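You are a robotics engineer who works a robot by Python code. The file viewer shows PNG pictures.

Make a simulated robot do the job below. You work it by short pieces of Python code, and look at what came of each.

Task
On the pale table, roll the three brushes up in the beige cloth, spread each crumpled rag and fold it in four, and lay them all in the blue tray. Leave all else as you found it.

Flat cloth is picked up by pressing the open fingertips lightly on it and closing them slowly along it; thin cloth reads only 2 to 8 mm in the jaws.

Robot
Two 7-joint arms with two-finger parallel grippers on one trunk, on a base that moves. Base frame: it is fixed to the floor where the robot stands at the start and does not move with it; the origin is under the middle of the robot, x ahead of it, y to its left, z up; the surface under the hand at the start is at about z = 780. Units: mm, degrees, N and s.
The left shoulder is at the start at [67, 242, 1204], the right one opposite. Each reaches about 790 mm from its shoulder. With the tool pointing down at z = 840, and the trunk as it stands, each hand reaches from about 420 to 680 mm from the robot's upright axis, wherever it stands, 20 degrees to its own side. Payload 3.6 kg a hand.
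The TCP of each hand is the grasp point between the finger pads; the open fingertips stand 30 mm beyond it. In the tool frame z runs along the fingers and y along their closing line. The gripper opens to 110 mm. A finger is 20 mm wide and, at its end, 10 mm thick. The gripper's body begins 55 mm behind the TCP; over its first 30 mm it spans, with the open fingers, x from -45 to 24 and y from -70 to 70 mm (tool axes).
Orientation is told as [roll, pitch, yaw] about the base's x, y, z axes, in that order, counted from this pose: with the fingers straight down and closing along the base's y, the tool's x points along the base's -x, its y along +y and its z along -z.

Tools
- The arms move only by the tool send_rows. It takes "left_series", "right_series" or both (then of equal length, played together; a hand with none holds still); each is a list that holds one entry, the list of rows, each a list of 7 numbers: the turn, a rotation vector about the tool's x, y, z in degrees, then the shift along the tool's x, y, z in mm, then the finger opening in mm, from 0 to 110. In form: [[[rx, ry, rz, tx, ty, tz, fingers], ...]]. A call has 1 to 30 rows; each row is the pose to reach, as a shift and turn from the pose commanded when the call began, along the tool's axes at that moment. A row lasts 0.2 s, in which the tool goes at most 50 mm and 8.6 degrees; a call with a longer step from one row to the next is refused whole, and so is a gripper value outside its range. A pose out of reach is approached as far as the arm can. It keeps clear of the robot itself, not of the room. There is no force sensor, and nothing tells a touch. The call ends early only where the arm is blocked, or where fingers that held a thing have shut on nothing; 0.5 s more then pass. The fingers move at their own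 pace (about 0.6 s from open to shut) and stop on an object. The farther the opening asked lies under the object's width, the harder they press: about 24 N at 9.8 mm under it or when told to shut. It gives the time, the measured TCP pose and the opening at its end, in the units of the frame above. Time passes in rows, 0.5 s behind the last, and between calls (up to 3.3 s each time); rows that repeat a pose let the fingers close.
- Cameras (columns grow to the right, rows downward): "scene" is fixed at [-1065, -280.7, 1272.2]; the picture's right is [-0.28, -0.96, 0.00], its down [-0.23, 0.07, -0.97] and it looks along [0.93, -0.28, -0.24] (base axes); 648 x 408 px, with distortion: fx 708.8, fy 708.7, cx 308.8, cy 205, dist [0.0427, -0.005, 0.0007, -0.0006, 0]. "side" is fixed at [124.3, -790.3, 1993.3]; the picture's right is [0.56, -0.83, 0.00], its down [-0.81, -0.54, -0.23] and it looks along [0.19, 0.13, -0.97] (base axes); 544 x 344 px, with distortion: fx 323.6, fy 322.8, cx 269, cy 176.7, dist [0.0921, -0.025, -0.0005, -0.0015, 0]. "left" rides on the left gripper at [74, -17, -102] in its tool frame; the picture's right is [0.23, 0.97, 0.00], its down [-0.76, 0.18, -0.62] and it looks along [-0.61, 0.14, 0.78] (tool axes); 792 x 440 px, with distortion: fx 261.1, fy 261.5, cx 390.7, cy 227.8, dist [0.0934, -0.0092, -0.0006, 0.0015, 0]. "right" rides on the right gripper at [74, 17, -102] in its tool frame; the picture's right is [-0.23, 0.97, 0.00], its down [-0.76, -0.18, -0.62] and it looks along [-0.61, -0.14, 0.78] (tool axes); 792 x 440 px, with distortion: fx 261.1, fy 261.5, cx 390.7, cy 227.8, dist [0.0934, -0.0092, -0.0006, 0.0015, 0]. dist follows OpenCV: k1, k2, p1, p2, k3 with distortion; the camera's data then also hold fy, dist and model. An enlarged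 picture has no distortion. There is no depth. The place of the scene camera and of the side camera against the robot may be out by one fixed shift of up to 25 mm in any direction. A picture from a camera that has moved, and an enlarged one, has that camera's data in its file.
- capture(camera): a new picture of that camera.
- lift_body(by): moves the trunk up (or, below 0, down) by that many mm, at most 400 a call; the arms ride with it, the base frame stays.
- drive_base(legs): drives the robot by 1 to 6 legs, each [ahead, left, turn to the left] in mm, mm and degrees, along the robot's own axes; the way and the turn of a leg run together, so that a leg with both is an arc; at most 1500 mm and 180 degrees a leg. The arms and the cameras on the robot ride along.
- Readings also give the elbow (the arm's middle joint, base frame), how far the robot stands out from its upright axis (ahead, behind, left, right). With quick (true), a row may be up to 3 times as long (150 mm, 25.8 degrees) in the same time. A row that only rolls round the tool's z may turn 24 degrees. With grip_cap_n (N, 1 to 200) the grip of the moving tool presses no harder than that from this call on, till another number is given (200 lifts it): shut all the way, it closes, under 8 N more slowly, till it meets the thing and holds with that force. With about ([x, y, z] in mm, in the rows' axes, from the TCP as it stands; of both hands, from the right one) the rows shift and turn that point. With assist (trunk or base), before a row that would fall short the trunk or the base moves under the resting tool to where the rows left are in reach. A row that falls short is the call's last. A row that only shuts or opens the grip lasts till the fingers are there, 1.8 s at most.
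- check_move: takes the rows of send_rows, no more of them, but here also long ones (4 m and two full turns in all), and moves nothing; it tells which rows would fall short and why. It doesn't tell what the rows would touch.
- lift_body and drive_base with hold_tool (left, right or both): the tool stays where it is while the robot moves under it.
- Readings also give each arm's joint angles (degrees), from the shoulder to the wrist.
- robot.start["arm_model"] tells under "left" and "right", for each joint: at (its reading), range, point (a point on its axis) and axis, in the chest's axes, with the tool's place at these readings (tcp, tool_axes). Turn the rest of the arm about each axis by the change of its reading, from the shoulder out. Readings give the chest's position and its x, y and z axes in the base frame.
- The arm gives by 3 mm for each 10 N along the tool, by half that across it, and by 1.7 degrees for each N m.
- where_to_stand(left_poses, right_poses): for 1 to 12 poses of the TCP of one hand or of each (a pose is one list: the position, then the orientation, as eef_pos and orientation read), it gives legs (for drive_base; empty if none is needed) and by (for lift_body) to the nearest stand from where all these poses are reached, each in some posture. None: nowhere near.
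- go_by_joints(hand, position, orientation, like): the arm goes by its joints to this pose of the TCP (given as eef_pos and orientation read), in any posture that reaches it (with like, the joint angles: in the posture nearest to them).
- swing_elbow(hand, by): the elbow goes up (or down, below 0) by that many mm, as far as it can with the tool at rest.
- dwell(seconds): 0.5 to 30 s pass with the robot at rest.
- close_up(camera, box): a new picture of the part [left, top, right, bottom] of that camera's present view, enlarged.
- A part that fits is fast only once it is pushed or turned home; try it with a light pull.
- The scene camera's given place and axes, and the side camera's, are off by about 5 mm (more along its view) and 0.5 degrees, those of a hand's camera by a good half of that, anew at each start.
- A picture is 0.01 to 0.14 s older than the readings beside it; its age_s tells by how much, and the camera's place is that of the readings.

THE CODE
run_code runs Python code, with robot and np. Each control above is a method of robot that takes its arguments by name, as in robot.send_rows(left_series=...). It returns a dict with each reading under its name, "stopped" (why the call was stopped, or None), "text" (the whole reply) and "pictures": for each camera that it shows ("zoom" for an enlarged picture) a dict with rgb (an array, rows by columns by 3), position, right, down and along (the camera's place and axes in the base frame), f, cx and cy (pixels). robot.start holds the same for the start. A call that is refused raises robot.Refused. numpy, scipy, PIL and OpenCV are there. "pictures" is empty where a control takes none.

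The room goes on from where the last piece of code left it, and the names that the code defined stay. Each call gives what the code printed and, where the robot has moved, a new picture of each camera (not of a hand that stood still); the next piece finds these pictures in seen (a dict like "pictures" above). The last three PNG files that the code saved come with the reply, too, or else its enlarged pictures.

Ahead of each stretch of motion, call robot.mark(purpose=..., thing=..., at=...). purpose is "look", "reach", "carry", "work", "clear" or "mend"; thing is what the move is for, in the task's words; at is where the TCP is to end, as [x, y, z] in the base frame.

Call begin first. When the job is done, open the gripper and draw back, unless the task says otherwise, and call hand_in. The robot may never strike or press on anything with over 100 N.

Request:
begin()

```text
The code runs in /workdir/runs/start0.
t: 0.0
left_eef_pos: [346.3, -49.0, 1019.0]
left_orientation: [0.3, -0.3, 0.2]
left_grip_width: 109.9
left_joint angles: [106.8, 4.1, -97.2, 107.4, 126.5, -97.6, 132.1]
left_elbow: [377.0, 235.3, 1251.0]
right_eef_pos: [351.8, -381.4, 934.8]
right_orientation: [0.2, 0.0, -0.3]
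right_grip_width: 109.9
right_joint angles: [10.8, 49.0, 4.2, 125.7, 163.7, 164.1, 133.1]
right_elbow: [107.0, -478.9, 1002.9]
trunk travel left (down, up): [-319.0, 444.0]
robot x, y, heading: [-4.0, 1.6, -0.2]
stands out: [440.0, 270.0, 300.0, 560.0]
chest position: [47.4, -0.2, 1206.0]
chest axes: [[0.9914, 0.0, -0.1311], [0.0, 1.0, 0.0002], [0.1311, -0.0002, 0.9914]]
at 0 s; pictures: scene, right, left, side
```

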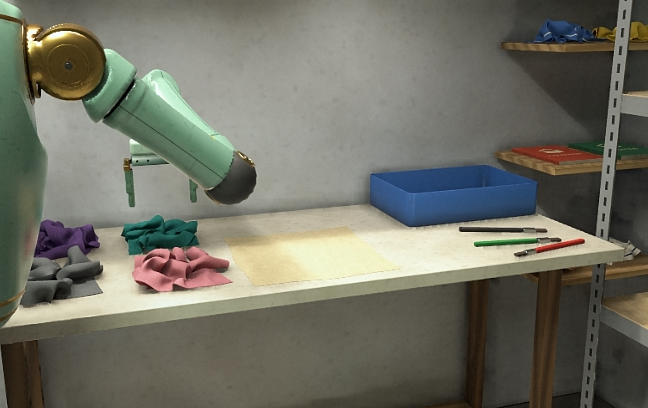

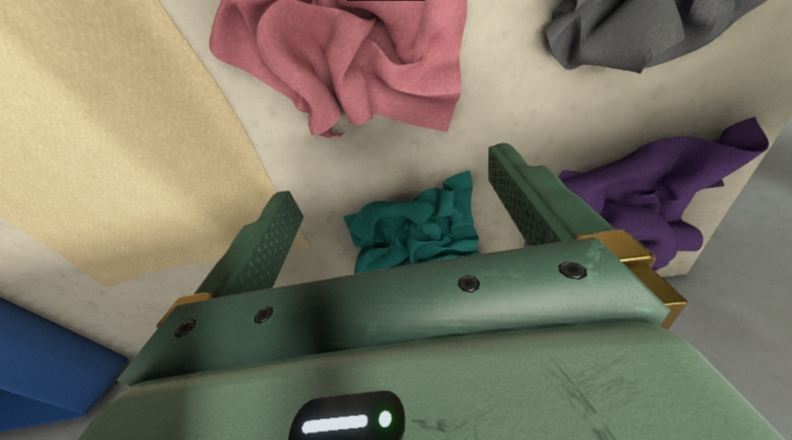

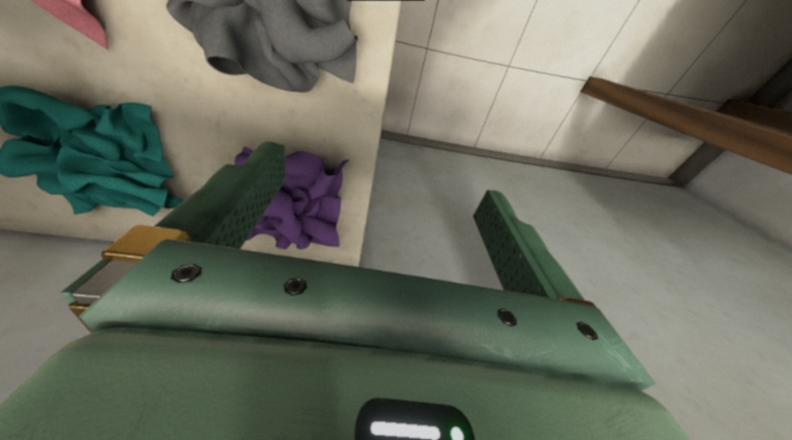

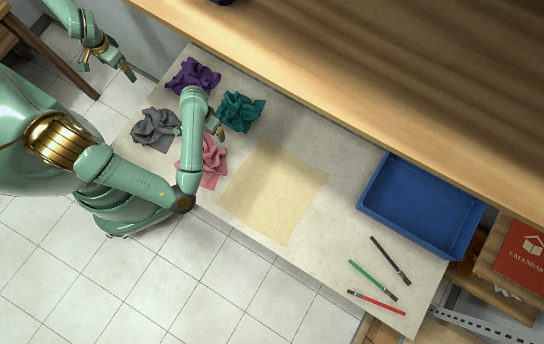

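```python
import json
s=robot.start
print({k:v for k,v in s.items() if k not in('pictures',)})
for k,p in s['pictures'].items():
    print(k,{a:(b if a!='rgb' else b.shape) for a,b in p.items()})
robot.close_up(camera='side',box=[110,30,300,210])
robot.close_up(camera='side',box=[200,110,380,280])
robot.close_up(camera='side',box=[320,140,520,344])
```

```text
{'stopped': None, 'text': 't: 0.0\nleft_eef_pos: [346.3, -49.0, 1019.0]\nleft_orientation: [0.3, -0.3, 0.2]\nleft_grip_width: 109.9\nleft_joint angles: [106.8, 4.1, -97.2, 107.4, 126.5, -97.6, 132.1]\nleft_elbow: [377.0, 235.3, 1251.0]\nright_eef_pos: [351.8, -381.4, 934.8]\nright_orientation: [0.2, 0.0, -0.3]\nright_grip_width: 109.9\nright_joint angles: [10.8, 49.0, 4.2, 125.7, 163.7, 164.1, 133.1]\nright_elbow: [107.0, -478.9, 1002.9]\ntrunk travel left (down, up): [-319.0, 444.0]\nrobot x, y, heading: [-4.0, 1.6, -0.2]\nstands out: [440.0, 270.0, 300.0, 560.0]\nchest position: [47.4, -0.2, 1206.0]\nchest axes: [[0.9914, 0.0, -0.1311], [0.0, 1.0, 0.0002], [0.1311, -0.0002, 0.9914]]', 't': 0.0, 'left_eef_pos': [346.3, -49.0, 1019.0], 'left_orientation': [0.3, -0.3, 0.2], 'left_grip_width': 109.9, 'left_joint angles': [106.8, 4.1, -97.2, 107.4, 126.5, -97.6, 132.1], 'left_elbow': [377.0, 235.3, 1251.0], 'right_eef_pos': [351.8, -381.4, 934.8], 'right_orientation': [0.2, 0.0, -0.3], 'right_grip_width': 109.9, 'right_joint angles': [10.8, 49.0, 4.2, 125.7, 163.7, 164.1, 133.1], 'right_elbow': [107.0, -478.9, 1002.9], 'trunk travel left (down, up)': [-319.0, 444.0], 'robot x, y, heading': [-4.0, 1.6, -0.2], 'stands out': [440.0, 270.0, 300.0, 560.0], 'chest position': [47.4, -0.2, 1206.0], 'chest axes': [[0.9914, 0.0, -0.1311], [0.0, 1.0, 0.0002], [0.1311, -0.0002, 0.9914]], 'arm_model': {'left': {'at': [106.82, 4.1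, -97.24, 107.42, 126.48, -97.63, 132.15], 'range': [[-66.0, 170.0], [-23.0, 147.0], [-147.0, 147.0], [2.0, 144.0], [-164.0, 164.0], [-164.0, 164.0], [-172.0, 172.0]], 'point': [[19.4, 173.9, 0.2], [19.4, 241.9, 0.2], [108.8, 248.6, 27.2], [320.3, 235.4, 87.4], [330.6, 139.8, 77.9], [294.1, -49.3, 42.2], [301.7, -49.1, -12.2]], 'axis': [[0.0, -1.0, 0.0002], [-0.2898, 0.0002, 0.9571], [-0.9546, -0.0715, -0.2891], [0.2789, 0.1255, -0.9521], [0.1863, 0.9655, 0.1818], [-0.7064, 0.5771, 0.4098], [-0.1367, -0.0041, 0.9906]], 'slides': [False, False, False, False, False, False, False], 'tcp': [320.1, -48.5, -146.0], 'tool_axes': [[-0.9906, -0.003, -0.1367], [-0.0035, 1.0, 0.0037], [0.1367, 0.0041, -0.9906]]}, 'right': {'at': [10.77, 49.02, 4.21, 125.69, 163.73, 164.15, 133.07], 'range': [[-66.0, 170.0], [-23.0, 147.0], [-147.0, 147.0], [2.0, 144.0], [-164.0, 164.0], [-164.0, 164.0], [-172.0, 172.0]], 'point': [[19.4, -173.4, 0.2], [19.4, -241.5, 0.3], [30.9, -312.1, -60.0], [86.0, -478.4, -193.7], [171.4, -460.1, -152.1], [311.5, -381.5, -40.2], [318.7, -381.4, -94.7]], 'axis': [[0.0, -1.0, 0.0002], [-0.9823, 0.0, -0.1873], [0.1228, -0.755, -0.6441], [-0.2131, -0.6539, 0.7259], [0.7155, 0.4015, 0.5717], [0.6964, 0.5889, -0.4103], [0.132, 0.0027, -0.9913]], 'slides': [False, False, False, False, False, False, False], 'tcp': [336.6, -381.0, -228.5], 'tool_axes': [[-0.9912, 0.0061, -0.1319], [0.0057, 1.0, 0.0035], [0.132, 0.0027, -0.9913]]}}}
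scene {'position': array([-1065. ,  -280.7,  1272.2]), 'right': array([-0.284 , -0.9588,  0.    ]), 'down': array([-0.2294,  0.0679, -0.971 ]), 'along': array([ 0.931 , -0.2757, -0.2392]), 'f': 708.8, 'cx': 308.8, 'cy': 205.0, 'fy': 708.7, 'dist': array([ 0.0427, -0.005 ,  0.0007, -0.0006,  0.    ]), 'model': 'radial', 'age_s': 0.109, 'rgb': (408, 648, 3)}
right {'position': array([ 278.1, -364.1, 1037. ]), 'right': array([0.2322, 0.9726, 0.0042]), 'down': array([ 0.7596, -0.1841,  0.6238]), 'along': array([ 0.6075, -0.1416, -0.7815]), 'f': 261.1, 'cx': 390.7, 'cy': 227.8, 'fy': 261.5, 'dist': array([ 0.0934, -0.0092, -0.0006,  0.0015,  0.    ]), 'model': 'radial', 'age_s': 0.035, 'rgb': (440, 792, 3)}
left {'position': array([ 273. ,  -66.8, 1121.2]), 'right': array([-0.2311,  0.973 ,  0.0037]), 'down': array([0.7568, 0.1774, 0.6292]), 'along': array([ 0.6115,  0.1482, -0.7772]), 'f': 261.1, 'cx': 390.7, 'cy': 227.8, 'fy': 261.5, 'dist': array([ 0.0934, -0.0092, -0.0006,  0.0015,  0.    ]), 'model': 'radial', 'age_s': 0.039, 'rgb': (440, 792, 3)}
side {'position': array([ 124.3, -790.3, 1993.3]), 'right': array([ 0.5597, -0.8287,  0.    ]), 'down': array([-0.8066, -0.5448, -0.2294]), 'along': array([ 0.1901,  0.1284, -0.9733]), 'f': 323.6, 'cx': 269.0, 'cy': 176.7, 'fy': 322.8, 'dist': array([ 0.0921, -0.025 , -0.0005, -0.0015,  0.    ]), 'model': 'radial', 'age_s': 0.083, 'rgb': (344, 544, 3)}
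at 0 s; pictures: 002_zoom.png, 003_zoom.png, 004_zoom.png
```

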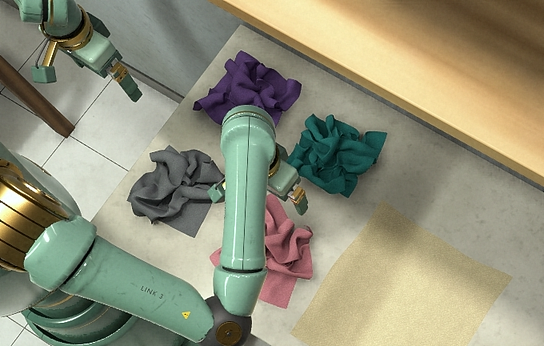

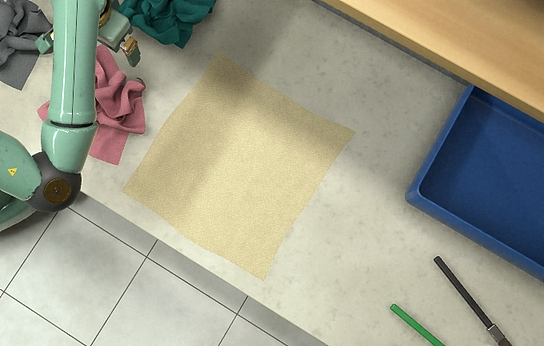

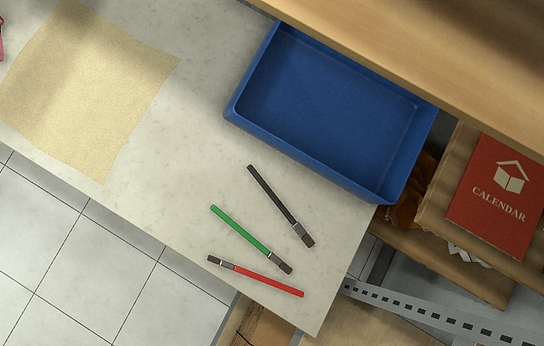

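```python
import cv2, numpy as np
from PIL import Image
from scipy.spatial.transform import Rotation as Rot
def K(p): return np.array([[p['f'],0,p['cx']],[0,p.get('fy',p['f']),p['cy']],[0,0,1.]])
def D(p): return np.array(p['dist'],float) if p.get('dist') is not None else np.zeros(5)
def CR(p): return np.array([p['right'],p['down'],p['along']],float)
def ray(p,u,v):
    n=cv2.undistortPointsIter(np.array([[[u,v]]],float),K(p),D(p),None,None,(3,50,1e-9))[0,0]
    d=CR(p).T@np.array([n[0],n[1],1.]); return d/np.linalg.norm(d)
def onz(p,u,v,z=780):
    d=ray(p,u,v); o=np.array(p['position'],float); return o+d*(z-o[2])/d[2]
def proj(p,X):
    X=np.atleast_2d(np.array(X,float)); c=(X-np.array(p['position']))@CR(p).T
    x=c[:,0]/c[:,2]; y=c[:,1]/c[:,2]; k1,k2,p1,p2,k3=D(p); r2=x*x+y*y
    f=1+k1*r2+k2*r2*r2+k3*r2**3
    xd=x*f+2*p1*x*y+p2*(r2+2*x*x); yd=y*f+p1*(r2+2*y*y)+2*p2*x*y
    k=K(p); uv=np.stack([k[0,0]*xd+k[0,2],k[1,1]*yd+k[1,2]],1)
    uv[(c[:,2]<=1)|(r2>5)]=-1e4
    return uv
def tri(obs):
    A=np.zeros((3,3));b=np.zeros(3)
    for p,u,v in obs:
        d=ray(p,u,v);M=np.eye(3)-np.outer(d,d);A+=M;b+=M@np.array(p['position'])
    X=np.linalg.solve(A,b)
    return X,[round(float(np.linalg.norm(np.cross(X-np.array(p['position']),ray(p,u,v)))),1) for p,u,v in obs]
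def ortho(p,x0,x1,y0,y1,z=780,s=1.0,grid=50,name=None):
    # up = +x, left = +y
    xs=np.arange(x1,x0,-1/s); ys=np.arange(y1,y0,-1/s)
    XX,YY=np.meshgrid(xs,ys,indexing='ij')
    uv=proj(p,np.stack([XX.ravel(),YY.ravel(),np.full(XX.size,z)],1)).astype(np.float32)
    im=cv2.remap(np.ascontiguousarray(p['rgb']),uv[:,0].reshape(XX.shape),uv[:,1].reshape(XX.shape),cv2.INTER_CUBIC)
    if grid:
        ov=im.copy()
        for x in np.arange(np.ceil(x0/grid)*grid,x1,grid):
            r=int((x1-x)*s); cv2.line(ov,(0,r),(im.shape[1],r),(255,255,255),1)
        for y in np.arange(np.ceil(y0/grid)*grid,y1,grid):
            c=int((y1-y)*s); cv2.line(ov,(c,0),(c,im.shape[0]),(255,255,255),1)
        im=cv2.addWeighted(ov,0.3,im,0.7,0)
        for x in np.arange(np.ceil(x0/grid)*grid,x1,grid):
            r=int((x1-x)*s); cv2.putText(im,str(int(x)),(2,r-2),0,0.4,(255,0,0),1)
        for y in np.arange(np.ceil(y0/grid)*grid,y1,grid):
            c=int((y1-y)*s); cv2.putText(im,str(int(y)),(c+1,12),0,0.4,(255,0,0),1)
    if name: Image.fromarray(im).save(name)
    return im
P0=robot.start['pictures']
sc,sd=P0['scene'],P0['side']
for n,a,b in [('table near right',(623,249),(413,342)),('cloth nr',(400,268),(288,246)),('cloth nl',(256,286),(218,204)),('cloth fr',(351,228),(330,175)),('tray top nl',(371,174),(388,153)),('tray top near',(413,194),(356,204)),('tray nr',(538,181),(458,262)),('red end',(584,241),(406,313)),('green end',(474,244),(350,261)),('black end',(459,230),(372,237))]:
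    print(n,tri([(sc,*a),(sd,*b)]),onz(sd,*b))
z=robot.close_up(camera='side',box=[90,0,520,344])['pictures']['zoom']
print({a:(b if a!='rgb' else b.shape) for a,b in z.items()})
ortho(sd,100,950,-1600,50,s=0.9,grid=100,name='o.png');
robot.close_up(camera='scene',box=[0,170,260,340])
robot.close_up(camera='scene',box=[360,140,648,320])
```

```text
table near right (array([  154.82756226, -1339.78808775,   810.89171476]), [7.2, 7.2]) [  159.5566338  -1347.37068694   780.        ]
cloth nr (array([ 181.04601074, -836.4009406 ,  808.88587257]), [4.0, 4.0]) [ 184.10070333 -833.75741193  780.        ]
cloth nl (array([ 164.37072671, -539.09595942,  808.27496468]), [2.7, 2.7]) [ 166.10295607 -530.4343683   780.        ]
cloth fr (array([ 483.27270355, -831.84075272,  812.41816831]), [12.6, 12.6]) [ 498.20911957 -820.99091045  780.        ]
tray top nl (array([ 635.01294702, -947.44356713,  907.91637211]), [6.0, 6.0]) [ 697.90052071 -959.76941961  780.        ]
tray top near (array([ 416.93436761, -956.9877324 ,  901.63679553]), [15.3, 15.3]) [ 456.64328026 -960.12825459  780.        ]
tray nr (array([  436.51495125, -1308.15236086,   905.28852905]), [10.7, 10.7]) [  477.7597921  -1356.68099535   780.        ]
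red end (array([  217.08999062, -1283.91623595,   814.9694051 ]), [11.4, 11.4]) [  225.80124205 -1287.86454292   780.        ]
green end (array([  258.80518865, -1043.21363721,   818.1053395 ]), [5.5, 5.5]) [  265.69120511 -1046.32862237   780.        ]
black end (array([  373.16086147, -1066.77684844,   816.82261373]), [6.7, 6.7]) [  383.91943956 -1069.18029566   780.        ]
{'position': array([ 124.3, -790.3, 1993.3]), 'right': array([ 0.5597, -0.8287,  0.    ]), 'down': array([-0.8066, -0.5448, -0.2294]), 'along': array([ 0.1901,  0.1284, -0.9733]), 'f': 332.0, 'cx': 264.5, 'cy': 177.1, 'age_s': 0.083, 'rgb': (346, 544, 3)}
at 0 s; pictures: o.png
```

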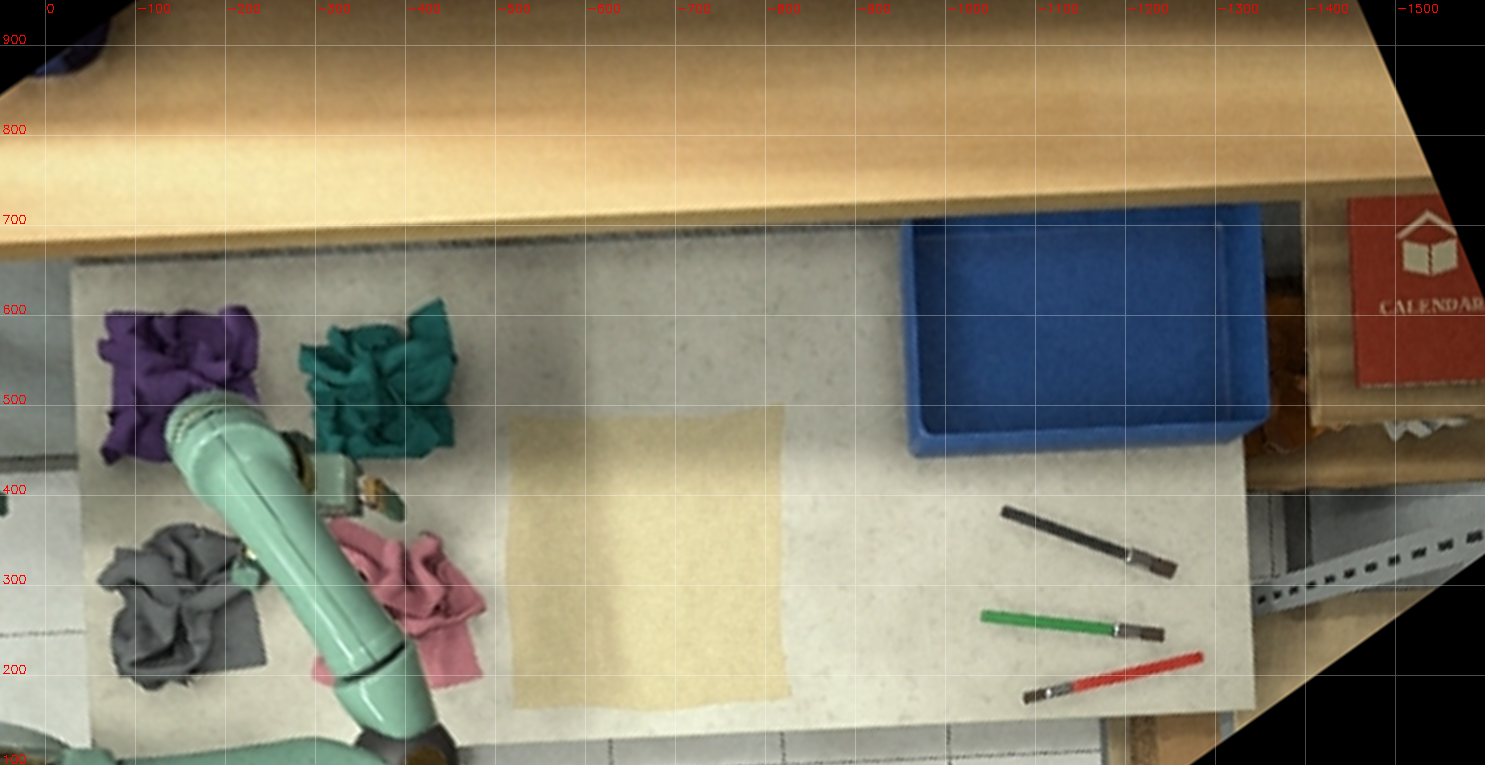

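```python
lf,rt=P0['left'],P0['right']
a=ortho(lf,100,750,-700,50,s=1,grid=50); b=ortho(rt,100,750,-700,50,s=1,grid=50)
Image.fromarray(np.hstack([a,b])).save('o.png')
z1=robot.close_up(camera='right',box=[190,0,500,172])['pictures']['zoom']
z2=robot.close_up(camera='left',box=[0,0,400,270])['pictures']['zoom']
Image.fromarray(z1['rgb']).save('a.png');Image.fromarray(z2['rgb']).save('b.png')
print(tri([(rt,449,130),(lf,107,47)]))
print(tri([(rt,470,171),(lf,151,103)]))
print(tri([(rt,757,118),(lf,348,160)]))
print(tri([(rt,690,275),(lf,360,266)]))
```

```text
(array([ 375.5212285 , -329.4002525 ,  784.83723405]), [2.5, 2.5])
(array([ 423.9212928 , -311.07435539,  780.60749159]), [1.3, 1.3])
(array([431.2685512 , -86.0983708 , 789.48269687]), [2.0, 2.0])
(array([654.59790413, -36.81566555, 774.43979917]), [2.1, 2.1])
at 0 s; pictures: o.png, a.png, b.png
```

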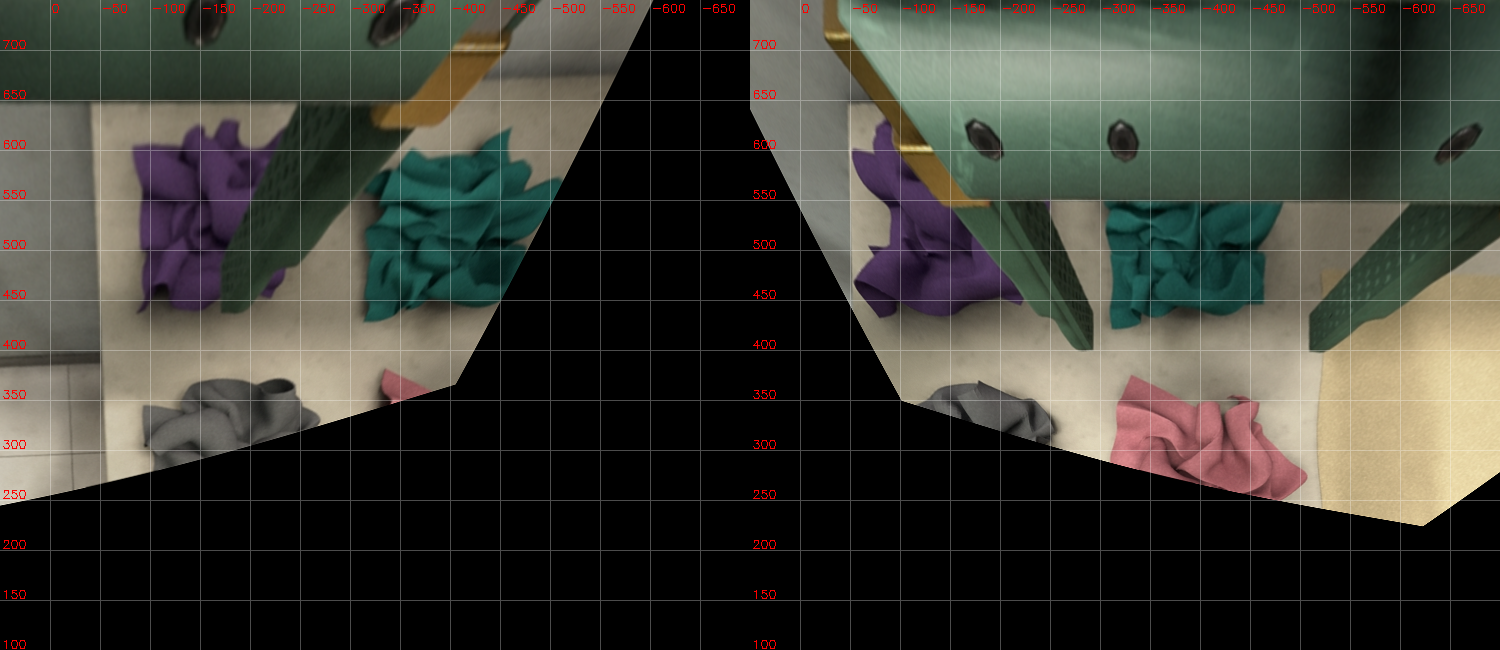

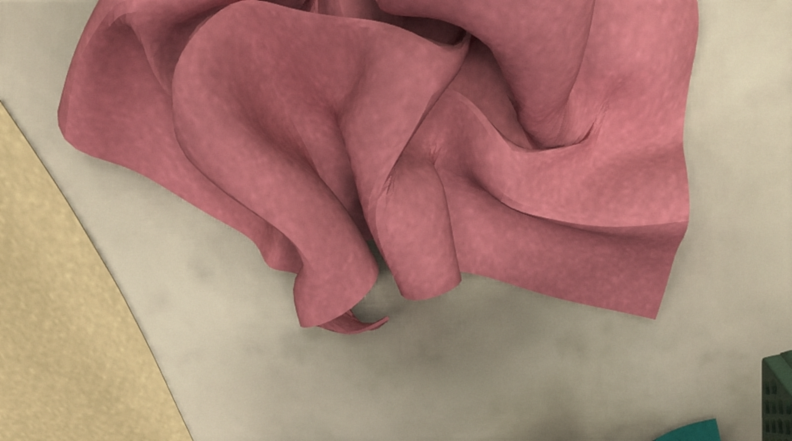

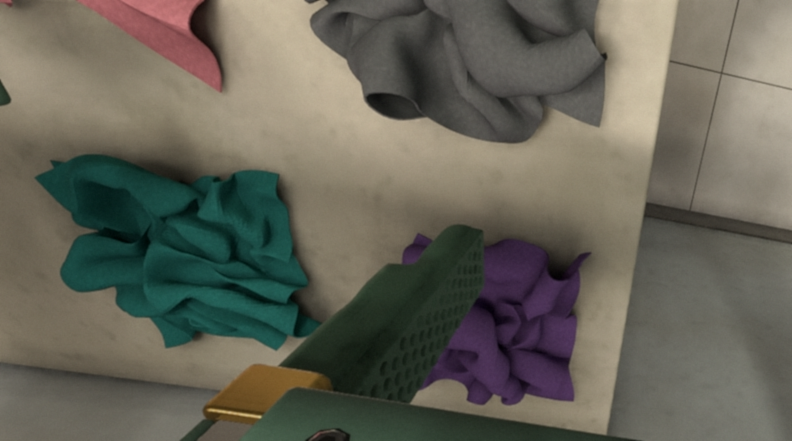

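```python
def zoom(cam,box,name=None):
    z=robot.close_up(camera=cam,box=[int(round(b)) for b in box])['pictures']['zoom']
    if name: Image.fromarray(z['rgb']).save(name)
    return z
za=zoom('side',[0,90,240,290],'a.png')
zb=zoom('scene',[0,190,250,408],'b.png')
zc=zoom('scene',[440,200,630,290],'c.png')
print([m for m in dir(robot) if not m.startswith('_')])
```

```text
['Refused', 'start']
at 0 s; pictures: a.png, b.png, c.png
```

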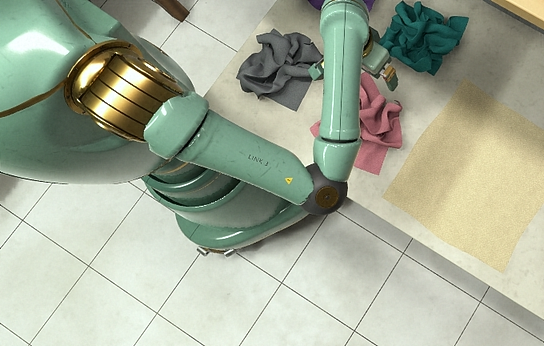

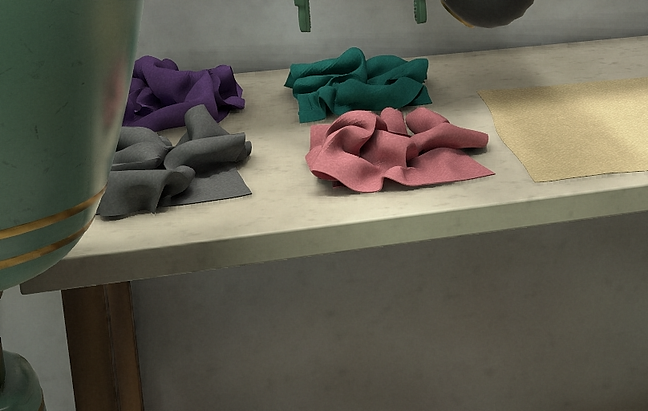

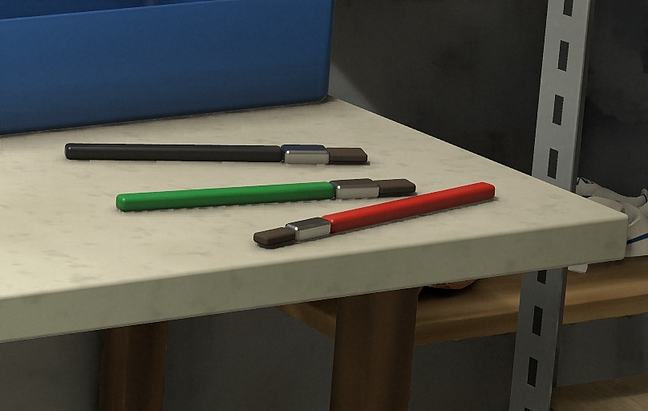

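```python
for uv in [(185,238),(200,255),(235,255),(310,220),(175,212)]:
    print(uv,onz(za,*uv,z=25+40).round(),onz(za,*uv,z=25+200).round())
ortho(sd,-900,400,-1700,500,z=25+100,s=0.6,grid=100,name='o.png');
# calibrate shift
pts={'pink_fl':(375.5,-329.4,784.8),'teal_nl':(424,-311,781)}
for n,X in pts.items(): print(n,proj(zb,X),proj(za,X))
print('cloth far-left from right cam',onz(rt,311,247,781))
AM=robot.start['arm_model']
def fk(side,q):
    m=AM[side]; R=np.eye(3); t=np.zeros(3); pts=[]
    for i in range(7):
        a=np.array(m['axis'][i]); a=a/np.linalg.norm(a); p=np.array(m['point'][i])
        pts.append(R@p+t)
        Ri=Rot.from_rotvec(a*np.radians(q[i]-m['at'][i])).as_matrix()
        t=t+R@(p-Ri@p); R=R@Ri
    return R@np.array(m['tcp'])+t, R@np.array(m['tool_axes']).T, np.array(pts)
for s_ in('left','right'):
    p,R,pts=fk(s_,[0,0,0,0,0,0,0]); print(p.round(),R.round(2),pts.round())
r=robot.where_to_stand(left_poses=[[200,-550,810,0,0,0],[470,-550,810,0,0,0]],right_poses=[[200,-800,810,0,0,0],[470,-800,810,0,0,0],[200,-1180,810,0,0,0],[360,-1150,810,0,0,0]])
print(r['text'])
```

```text
(185, 238) [-302.  105.   65.] [-267.   31.  225.]
(200, 255) [-317.   26.   65.] [-280.  -42.  225.]
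(235, 255) [-251.  -72.   65.] [-220. -131.  225.]
(310, 220) [ -16. -209.   65.] [  -5. -257.  225.]
(175, 212) [-254.  191.   65.] [-222.  110.  225.]
pink_fl [[308.39530643 155.34973548]] [[368.12985346  72.51008453]]
teal_nl [[289.4922786  146.41717413]] [[374.5392832   52.47636265]]
cloth far-left from right cam [ 483.83219864 -520.23922031  781.        ]
[  20.  242. -790.] [[-1.  0.  0.]
 [ 0.  1. -0.]
 [-0. -0. -1.]] [[  19.  174.    0.]
 [  19.  242.    0.]
 [  19.  242.  -93.]
 [  49.  242. -312.]
 [  20.  242. -404.]
 [  20.  242. -600.]
 [  20.  242. -655.]]
[  20. -241. -790.] [[-1.  0.  0.]
 [ 0.  1. -0.]
 [-0. -0. -1.]] [[  19. -173.    0.]
 [  19. -242.    0.]
 [  19. -241.  -93.]
 [  49. -241. -312.]
 [  20. -241. -404.]
 [  20. -242. -600.]
 [  20. -241. -655.]]
legs: [[0.0, -675.0, 0.0]]
by: 0.0
at 0 s; pictures: scene, side, o.png
```

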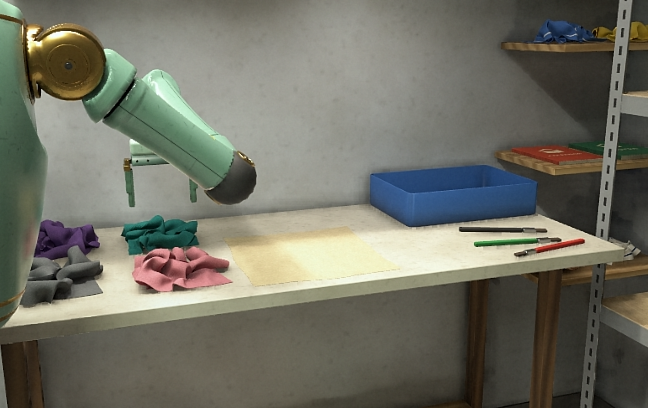

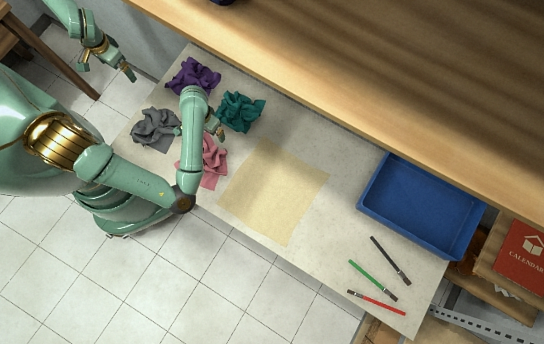

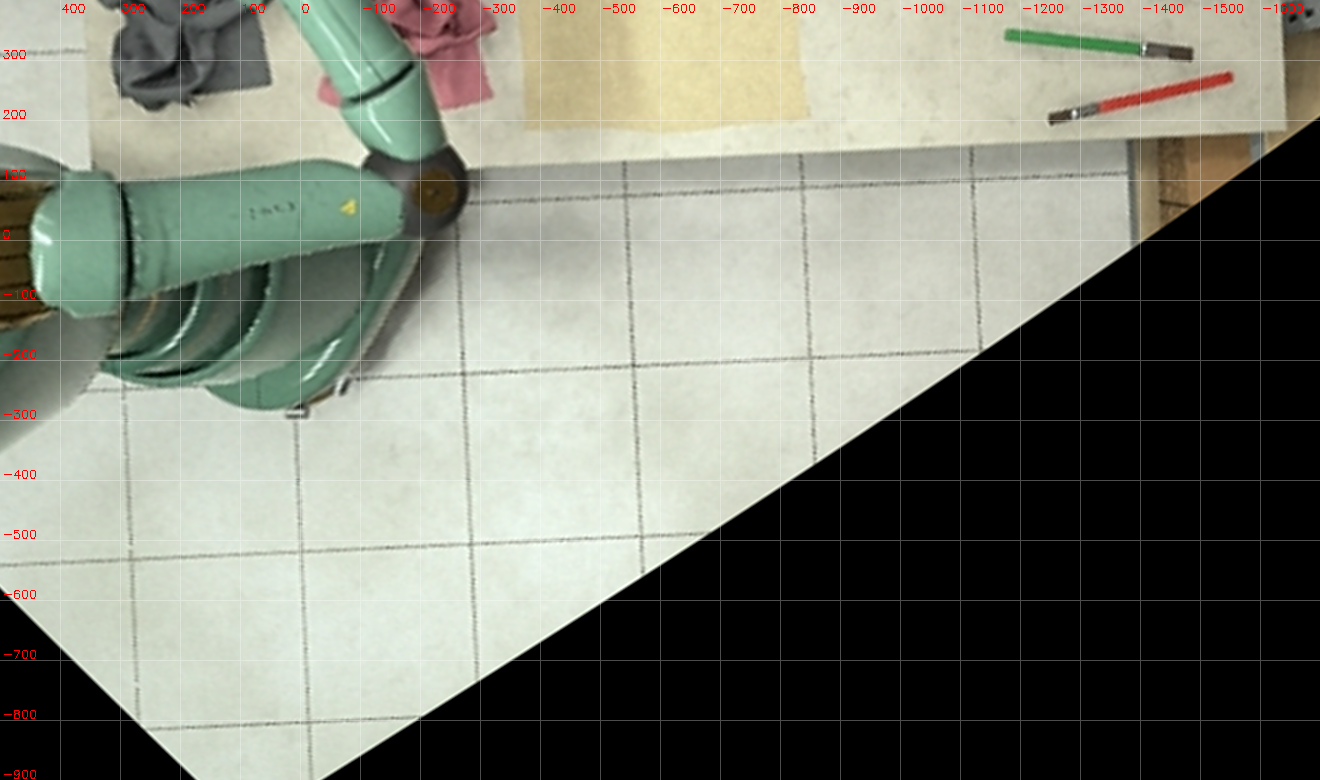

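```python
from scipy.spatial.transform import Slerp
R0=np.diag([-1.,1,-1])
def RPY(r,p,y): return Rot.from_euler('xyz',[r,p,y],degrees=True).as_matrix()@R0
def toRPY(R): return Rot.from_matrix(R@R0).as_euler('xyz',degrees=True)
def Rax(ax,deg): ax=np.array(ax,float); return Rot.from_rotvec(ax/np.linalg.norm(ax)*np.radians(deg)).as_matrix()
ST={'r':robot.start}; CMD={}
def meas(h,r=None):
    r=r or ST['r']; return [np.array(r[h+'_eef_pos'],float),RPY(*r[h+'_orientation']),float(r[h+'_grip_width'])]
def sync(hs=('left','right')):
    for h in hs:
        m=meas(h); CMD[h]=[m[0],m[1],CMD[h][2] if h in CMD else 110.]
sync()
def show(r=None):
    r=r or ST['r']
    print('t',r['t'],'stopped',r['stopped'],'base',r['robot x, y, heading'],'chest',r['chest position'])
    for h in('left','right'): print(' ',h,r[h+'_eef_pos'],r[h+'_orientation'],'w',r[h+'_grip_width'],'q',r[h+'_joint angles'],'elb',r[h+'_elbow'],'cmd',CMD[h][0].round(1))
def drive(legs,**k):
    r=robot.drive_base(legs=legs,**k); ST['r']=r; sync(); show(); return r
def torows(h,poses):
    p0,Rr,_=CMD[h]
    return [[float(v) for v in (*np.degrees(Rot.from_matrix(Rr.T@R).as_rotvec()),*(Rr.T@(np.array(p)-p0)),min(110,max(0,g)))] for p,R,g in poses]
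def pad(L,Rr):
    if L is not None and Rr is not None:
        n=max(len(L),len(Rr)); L=L+[L[-1]]*(n-len(L)); Rr=Rr+[Rr[-1]]*(n-len(Rr))
    return L,Rr
def check(L=None,R=None):
    L,R=pad(L,R); k={}
    n=len(L or R); idx=sorted(set(np.linspace(0,n-1,min(n,30)).round().astype(int)))
    if L: k['left_series']=[torows('left',[L[i] for i in idx])]
    if R: k['right_series']=[torows('right',[R[i] for i in idx])]
    r=robot.check_move(**k); print(r['text']); return r
def play(L=None,R=None,quiet=False,**kw):
    L,R=pad(L,R); n=len(L or R); nc=-(-n//30); step=-(-n//nc)
    for i in range(0,n,step):
        k={}
        if L: k['left_series']=[torows('left',L[i:i+step])]
        if R: k['right_series']=[torows('right',R[i:i+step])]
        r=robot.send_rows(**k,**kw); ST['r']=r
        for h,S in(('left',L),('right',R)):
            if S: e=S[i:i+step][-1]; CMD[h]=[np.array(e[0],float),e[1],e[2]]
        if r['stopped']:
            print('STOPPED',r['text']); sync([h for h,S in(('left',L),('right',R)) if S]); raise RuntimeError('stopped')
    if not quiet: show()
    return r
def ang(A,B): return np.degrees(Rot.from_matrix(A.T@B).magnitude())
def seg(a,b,n=None,v=42,w=8.0,via=None,ease=True):
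    """poses from a to b (a excluded); via = bezier control points"""
    P=[np.array(a[0],float)]+[np.array(x,float) for x in (via or [])]+[np.array(b[0],float)]
    def bez(t):
        Q=list(P)
        while len(Q)>1: Q=[Q[i]*(1-t)+Q[i+1]*t for i in range(len(Q)-1)]
        return Q[0]
    tt=np.linspace(0,1,201); B=np.array([bez(t) for t in tt]); cs=np.r_[0,np.cumsum(np.linalg.norm(np.diff(B,axis=0),axis=1))]
    Ln=cs[-1]; A=ang(a[1],b[1]); sl=Slerp([0,1],Rot.from_matrix([a[1],b[1]]))
    def prof(n):
        w_=np.ones(n)
        if ease and n>=4: w_[0]=w_[-1]=0.55
        return np.cumsum(w_)/w_.sum()
    if n is None:
        n=1
        while True:
            m=np.max(np.diff(np.r_[0,prof(n)]))
            if m*Ln<=v and m*A<=w: break
            n+=1
    out=[]
    for s in prof(n):
        s=min(s,1.); t=np.interp(s*Ln,cs,tt) if Ln>1e-6 else s
        out.append([bez(t),sl(s).as_matrix(),a[2]+(b[2]-a[2])*s])
    return out
def nseg(a,b,**k): return len(seg(a,b,**k))
def both(bl,br,vial=None,viar=None,al=None,ar=None,n=None,**k):
    al=al or CMD['left']; ar=ar or CMD['right']
    n=n or max(nseg(al,bl,via=vial,**k),nseg(ar,br,via=viar,**k))
    return seg(al,bl,n=n,via=vial,**k),seg(ar,br,n=n,via=viar,**k)
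def cap(c): return robot.capture(camera=c)['pictures'][c]
robot.mark(purpose='reach',thing='brushes',at=[220,-1050,935])
r=drive([[-130,-100,0],[-20,-580,2.4]])
```

```text
t 5.7 stopped None base [-140.1, -682.4, 1.9] chest [-93.9, -684.6, 1206.1]
  left [206.4, -723.8, 1018.8] [0.2, -0.3, 2.0] w 109.9 q [106.8, 4.1, -97.3, 107.4, 126.5, -97.6, 132.1] elb [228.1, -439.9, 1250.9] cmd [ 206.4 -723.8 1018.8]
  right [222.2, -1055.7, 935.0] [0.2, 0.0, 1.5] w 109.9 q [10.8, 49.0, 4.2, 125.7, 163.7, 164.2, 133.1] elb [-19.0, -1162.1, 1002.9] cmd [  222.2 -1055.7   935. ]
at 6 s; pictures: scene, right, left, side
```

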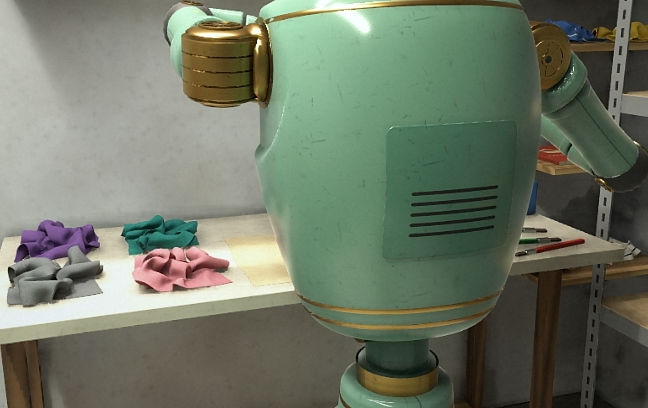

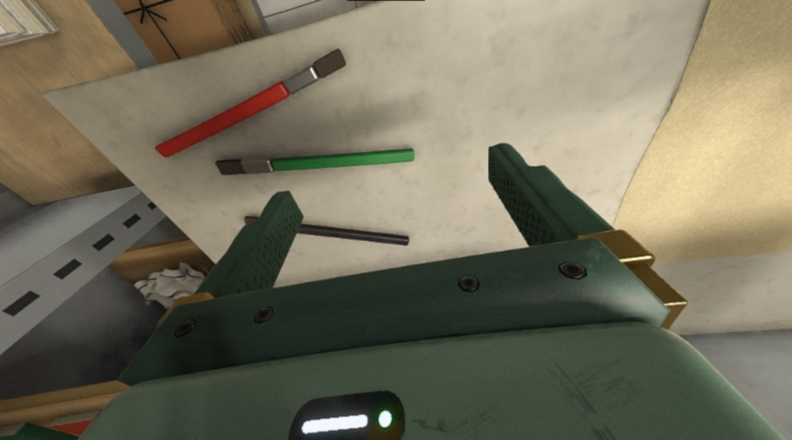

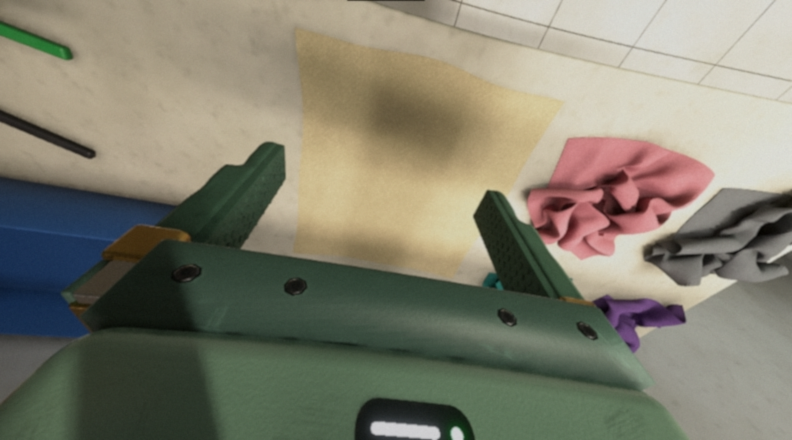

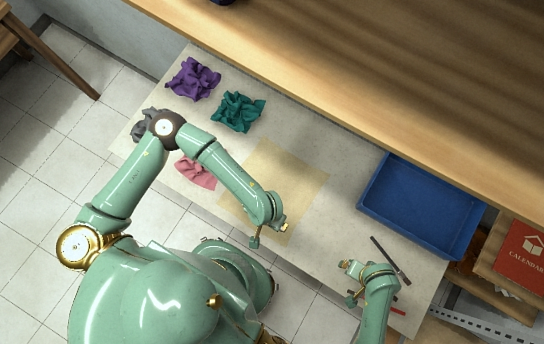

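```python
P1=dict(seen); L1,R1=P1['left'],P1['right']
print('green end',tri([(R1,413,154),(L1,71,54)]))
print('black end',tri([(R1,408,240),(L1,94,154)]))
zr=zoom('right',[130,20,450,260]); 
a=ortho(zr,140,420,-1330,-990,z=790,s=2.2,grid=20)
b=ortho(sd,140,420,-1330,-990,z=815,s=2.2,grid=20)
Image.fromarray(np.hstack([a,b])).save('a.png')
a=ortho(L1,100,540,-880,-280,z=782,s=1.25,grid=50)
b=ortho(sd,100,540,-880,-280,z=807,s=1.25,grid=50)
Image.fromarray(np.hstack([a,b])).save('b.png')
Image.fromarray(zr['rgb']).save('c.png')
```

```text
green end (array([  262.38333508, -1039.62669581,   781.52793191]), [3.0, 3.0])
black end (array([  378.23973044, -1063.67640701,   779.77671469]), [3.0, 3.0])
at 6 s; pictures: a.png, b.png, c.png
```

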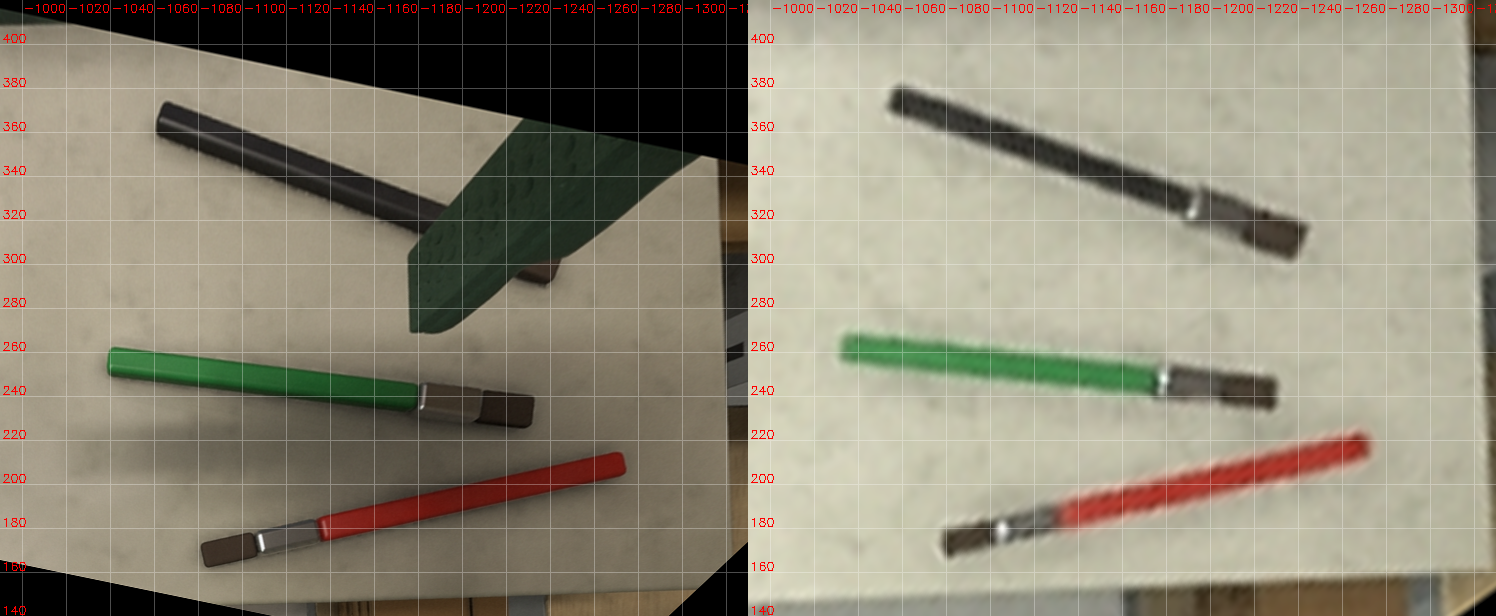

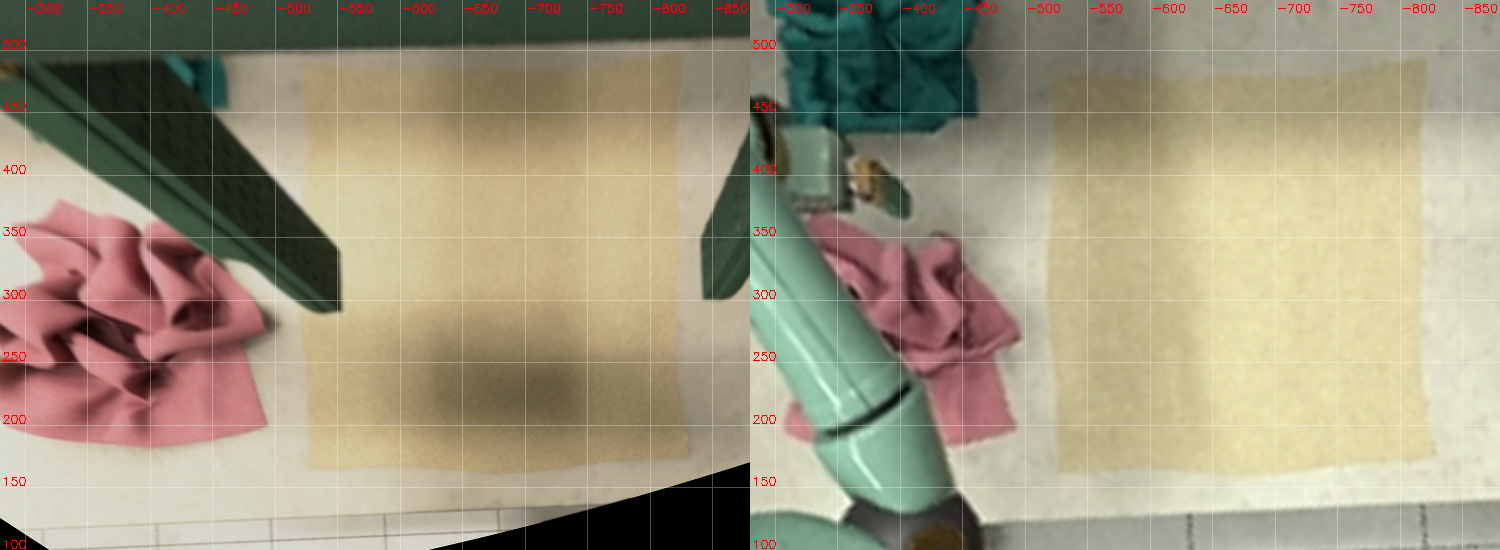

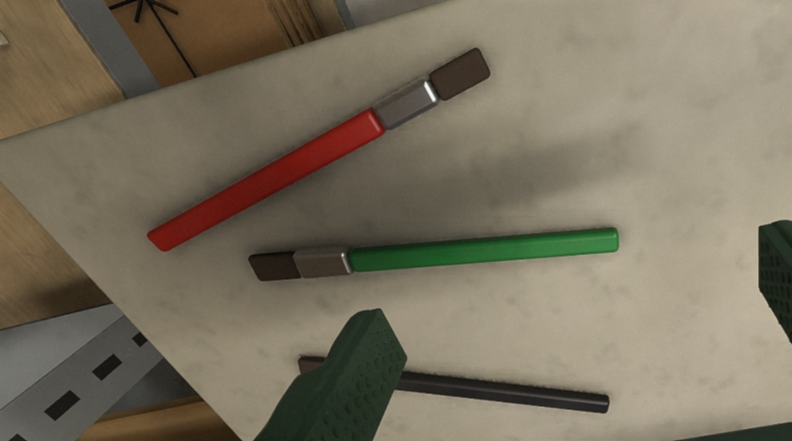

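```python
def fing(h,p,w=None):
    P,R,g=meas(h); w=g if w is None else w; out=[]
    for sy in(-1,1):
        c=[(10,w/2,30),(-10,w/2,30),(-10,w/2+10,30),(10,w/2+10,30),(10,w/2,30),(10,w/2,-20),(-10,w/2,-20),(-10,w/2,30)]
        out.append(proj(p,[P+R@np.array([x,sy*y,z]) for x,y,z in c]))
    return out
ims=[]
for h,boxes in(('right',[[230,170,340,250],[460,130,570,210]]),('left',[[210,125,320,205],[440,175,550,255]])):
    row=[]
    for b in boxes:
        z=zoom(h,b); im=z['rgb'].copy()
        im=np.clip(im.astype(float)*1.6,0,255).astype(np.uint8)
        for pl in fing(h,z): cv2.polylines(im,[pl.round().astype(np.int32)],False,(255,0,0),1)
        row.append(im); ST[h+str(len(row))]=z
    ims.append(np.hstack(row))
Image.fromarray(np.vstack(ims)).save('a.png')
print(ims[0].shape)
```

```text
(441, 1584, 3)
at 6 s; pictures: a.png
```

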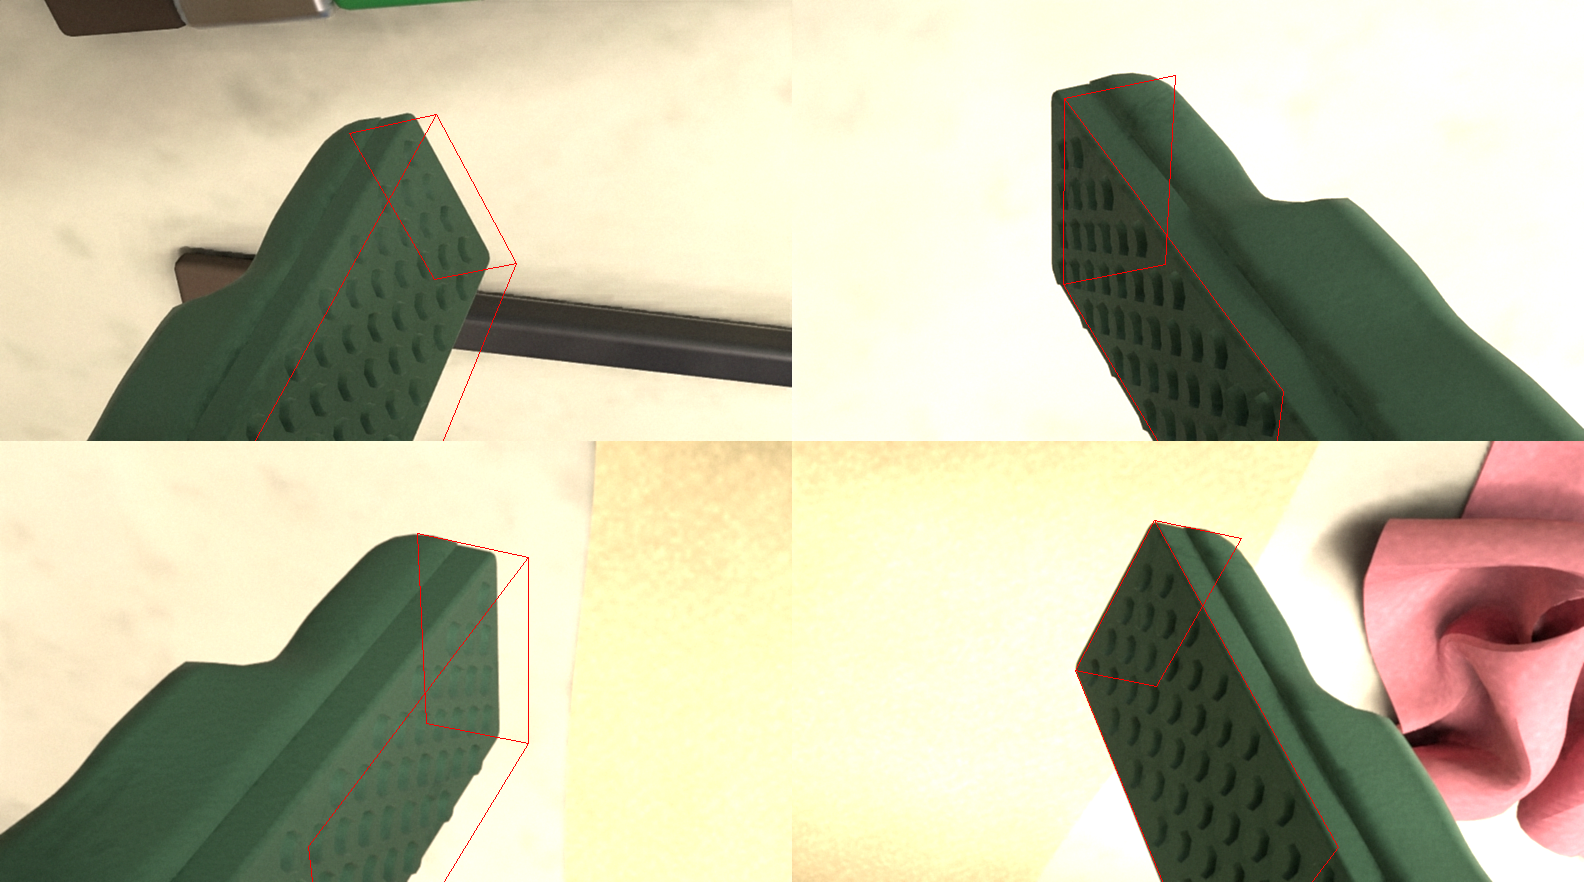

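```python
from scipy.optimize import least_squares
COR={}
def fixp(p,h,c=None):
    c=COR[h] if c is None else c
    q=dict(p); 
    # tool axes from the camera's own axes
    Ct={'left':np.array([[0.23,0.97,0],[-0.76,0.18,-0.62],[-0.61,0.14,0.78]]),'right':np.array([[-0.23,0.97,0],[-0.76,-0.18,-0.62],[-0.61,-0.14,0.78]])}[h]
    return q
def fixp(p,h,c=None,r=None):
    c=COR[h] if c is None else c
    R=meas(h,r)[1]; q=dict(p); dR=Rot.from_rotvec(R@np.radians(c[3:])).as_matrix()
    q['position']=np.array(p['position'])+R@c[:3]
    for k in('right','down','along'): q[k]=dR@np.array(p[k])
    return q
obs={'right':[('right1',-1,(415,112),(491,259)),('right2',1,(260,91),(260,277))],'left':[('left1',-1,(497,111),(500,295)),('left2',1,(361,80),(283,227))]}
for h in obs:
    P,R,g=meas(h)
    def res(c):
        e=[]
        for k,sy,a,b in obs[h]:
            q=fixp(ST[k],h,c)
            e+=list((proj(q,[P+R@np.array([10,sy*g/2,30]),P+R@np.array([-10,sy*g/2,30])])-np.array([a,b])).ravel()/4)
        return np.r_[e,c[:3]/2,c[3:]/0.3]
    s_=least_squares(res,np.zeros(6)); COR[h]=s_.x; print(h,s_.x.round(2),s_.fun.round(1))
L1f,R1f=fixp(L1,'left'),fixp(R1,'right'); zrf=fixp(zr,'right')
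print('green end',tri([(R1f,413,154),(L1f,71,54)]))
print('black end',tri([(R1f,408,240),(L1f,94,154)]))
BR={'green':[(619,238),(251,267)],'red':[(482,61),(155,240)],'black':[(608,403),(300,366)]}
for k,v in BR.items():
    a,b=[onz(zrf,*u,z=786) for u in v]; d=a-b
    print(k,a.round(1),b.round(1),((a+b)/2).round(1),np.linalg.norm(d).round(1),np.degrees(np.arctan2(-d[0],d[1])).round(1))
L,R=both([[200,-490,950],RPY(0,0,-88),45],[[246,-1140,865],RPY(0,0,83.7),36])
print(len(L)); check(L,R);
```

```text
right [-1.45  1.13  1.2  -0.1  -0.06 -0.06] [-0.5 -0.6  1.   0.5 -0.2 -0.1 -0.1  0.3 -0.7  0.6  0.6 -0.3 -0.2 -0.2]
left [-1.42  1.63  2.89 -0.04 -0.05 -0.02] [ 0.4 -0.8  0.3  1.   0.  -0.8 -0.8  0.7 -0.7  0.8  1.4 -0.1 -0.2 -0.1]
green end (array([  264.55980595, -1037.85418487,   778.41552682]), [2.7, 2.7])
black end (array([  380.57471489, -1061.84239789,   777.11396711]), [2.4, 2.4])
green [  258.5 -1036.5   786. ] [  234.6 -1232.7   786. ] [  246.6 -1134.6   786. ] 197.7 -7.0
red [  169.4 -1081.8   786. ] [  210.9 -1272.2   786. ] [  190.1 -1177.    786. ] 195.0 12.3
black [  370.2 -1060.2   786. ] [  300.8 -1242.4   786. ] [  335.5 -1151.3   786. ] 195.0 -20.8
13
every row is in reach
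at 6 s; pictures: scene, side
```

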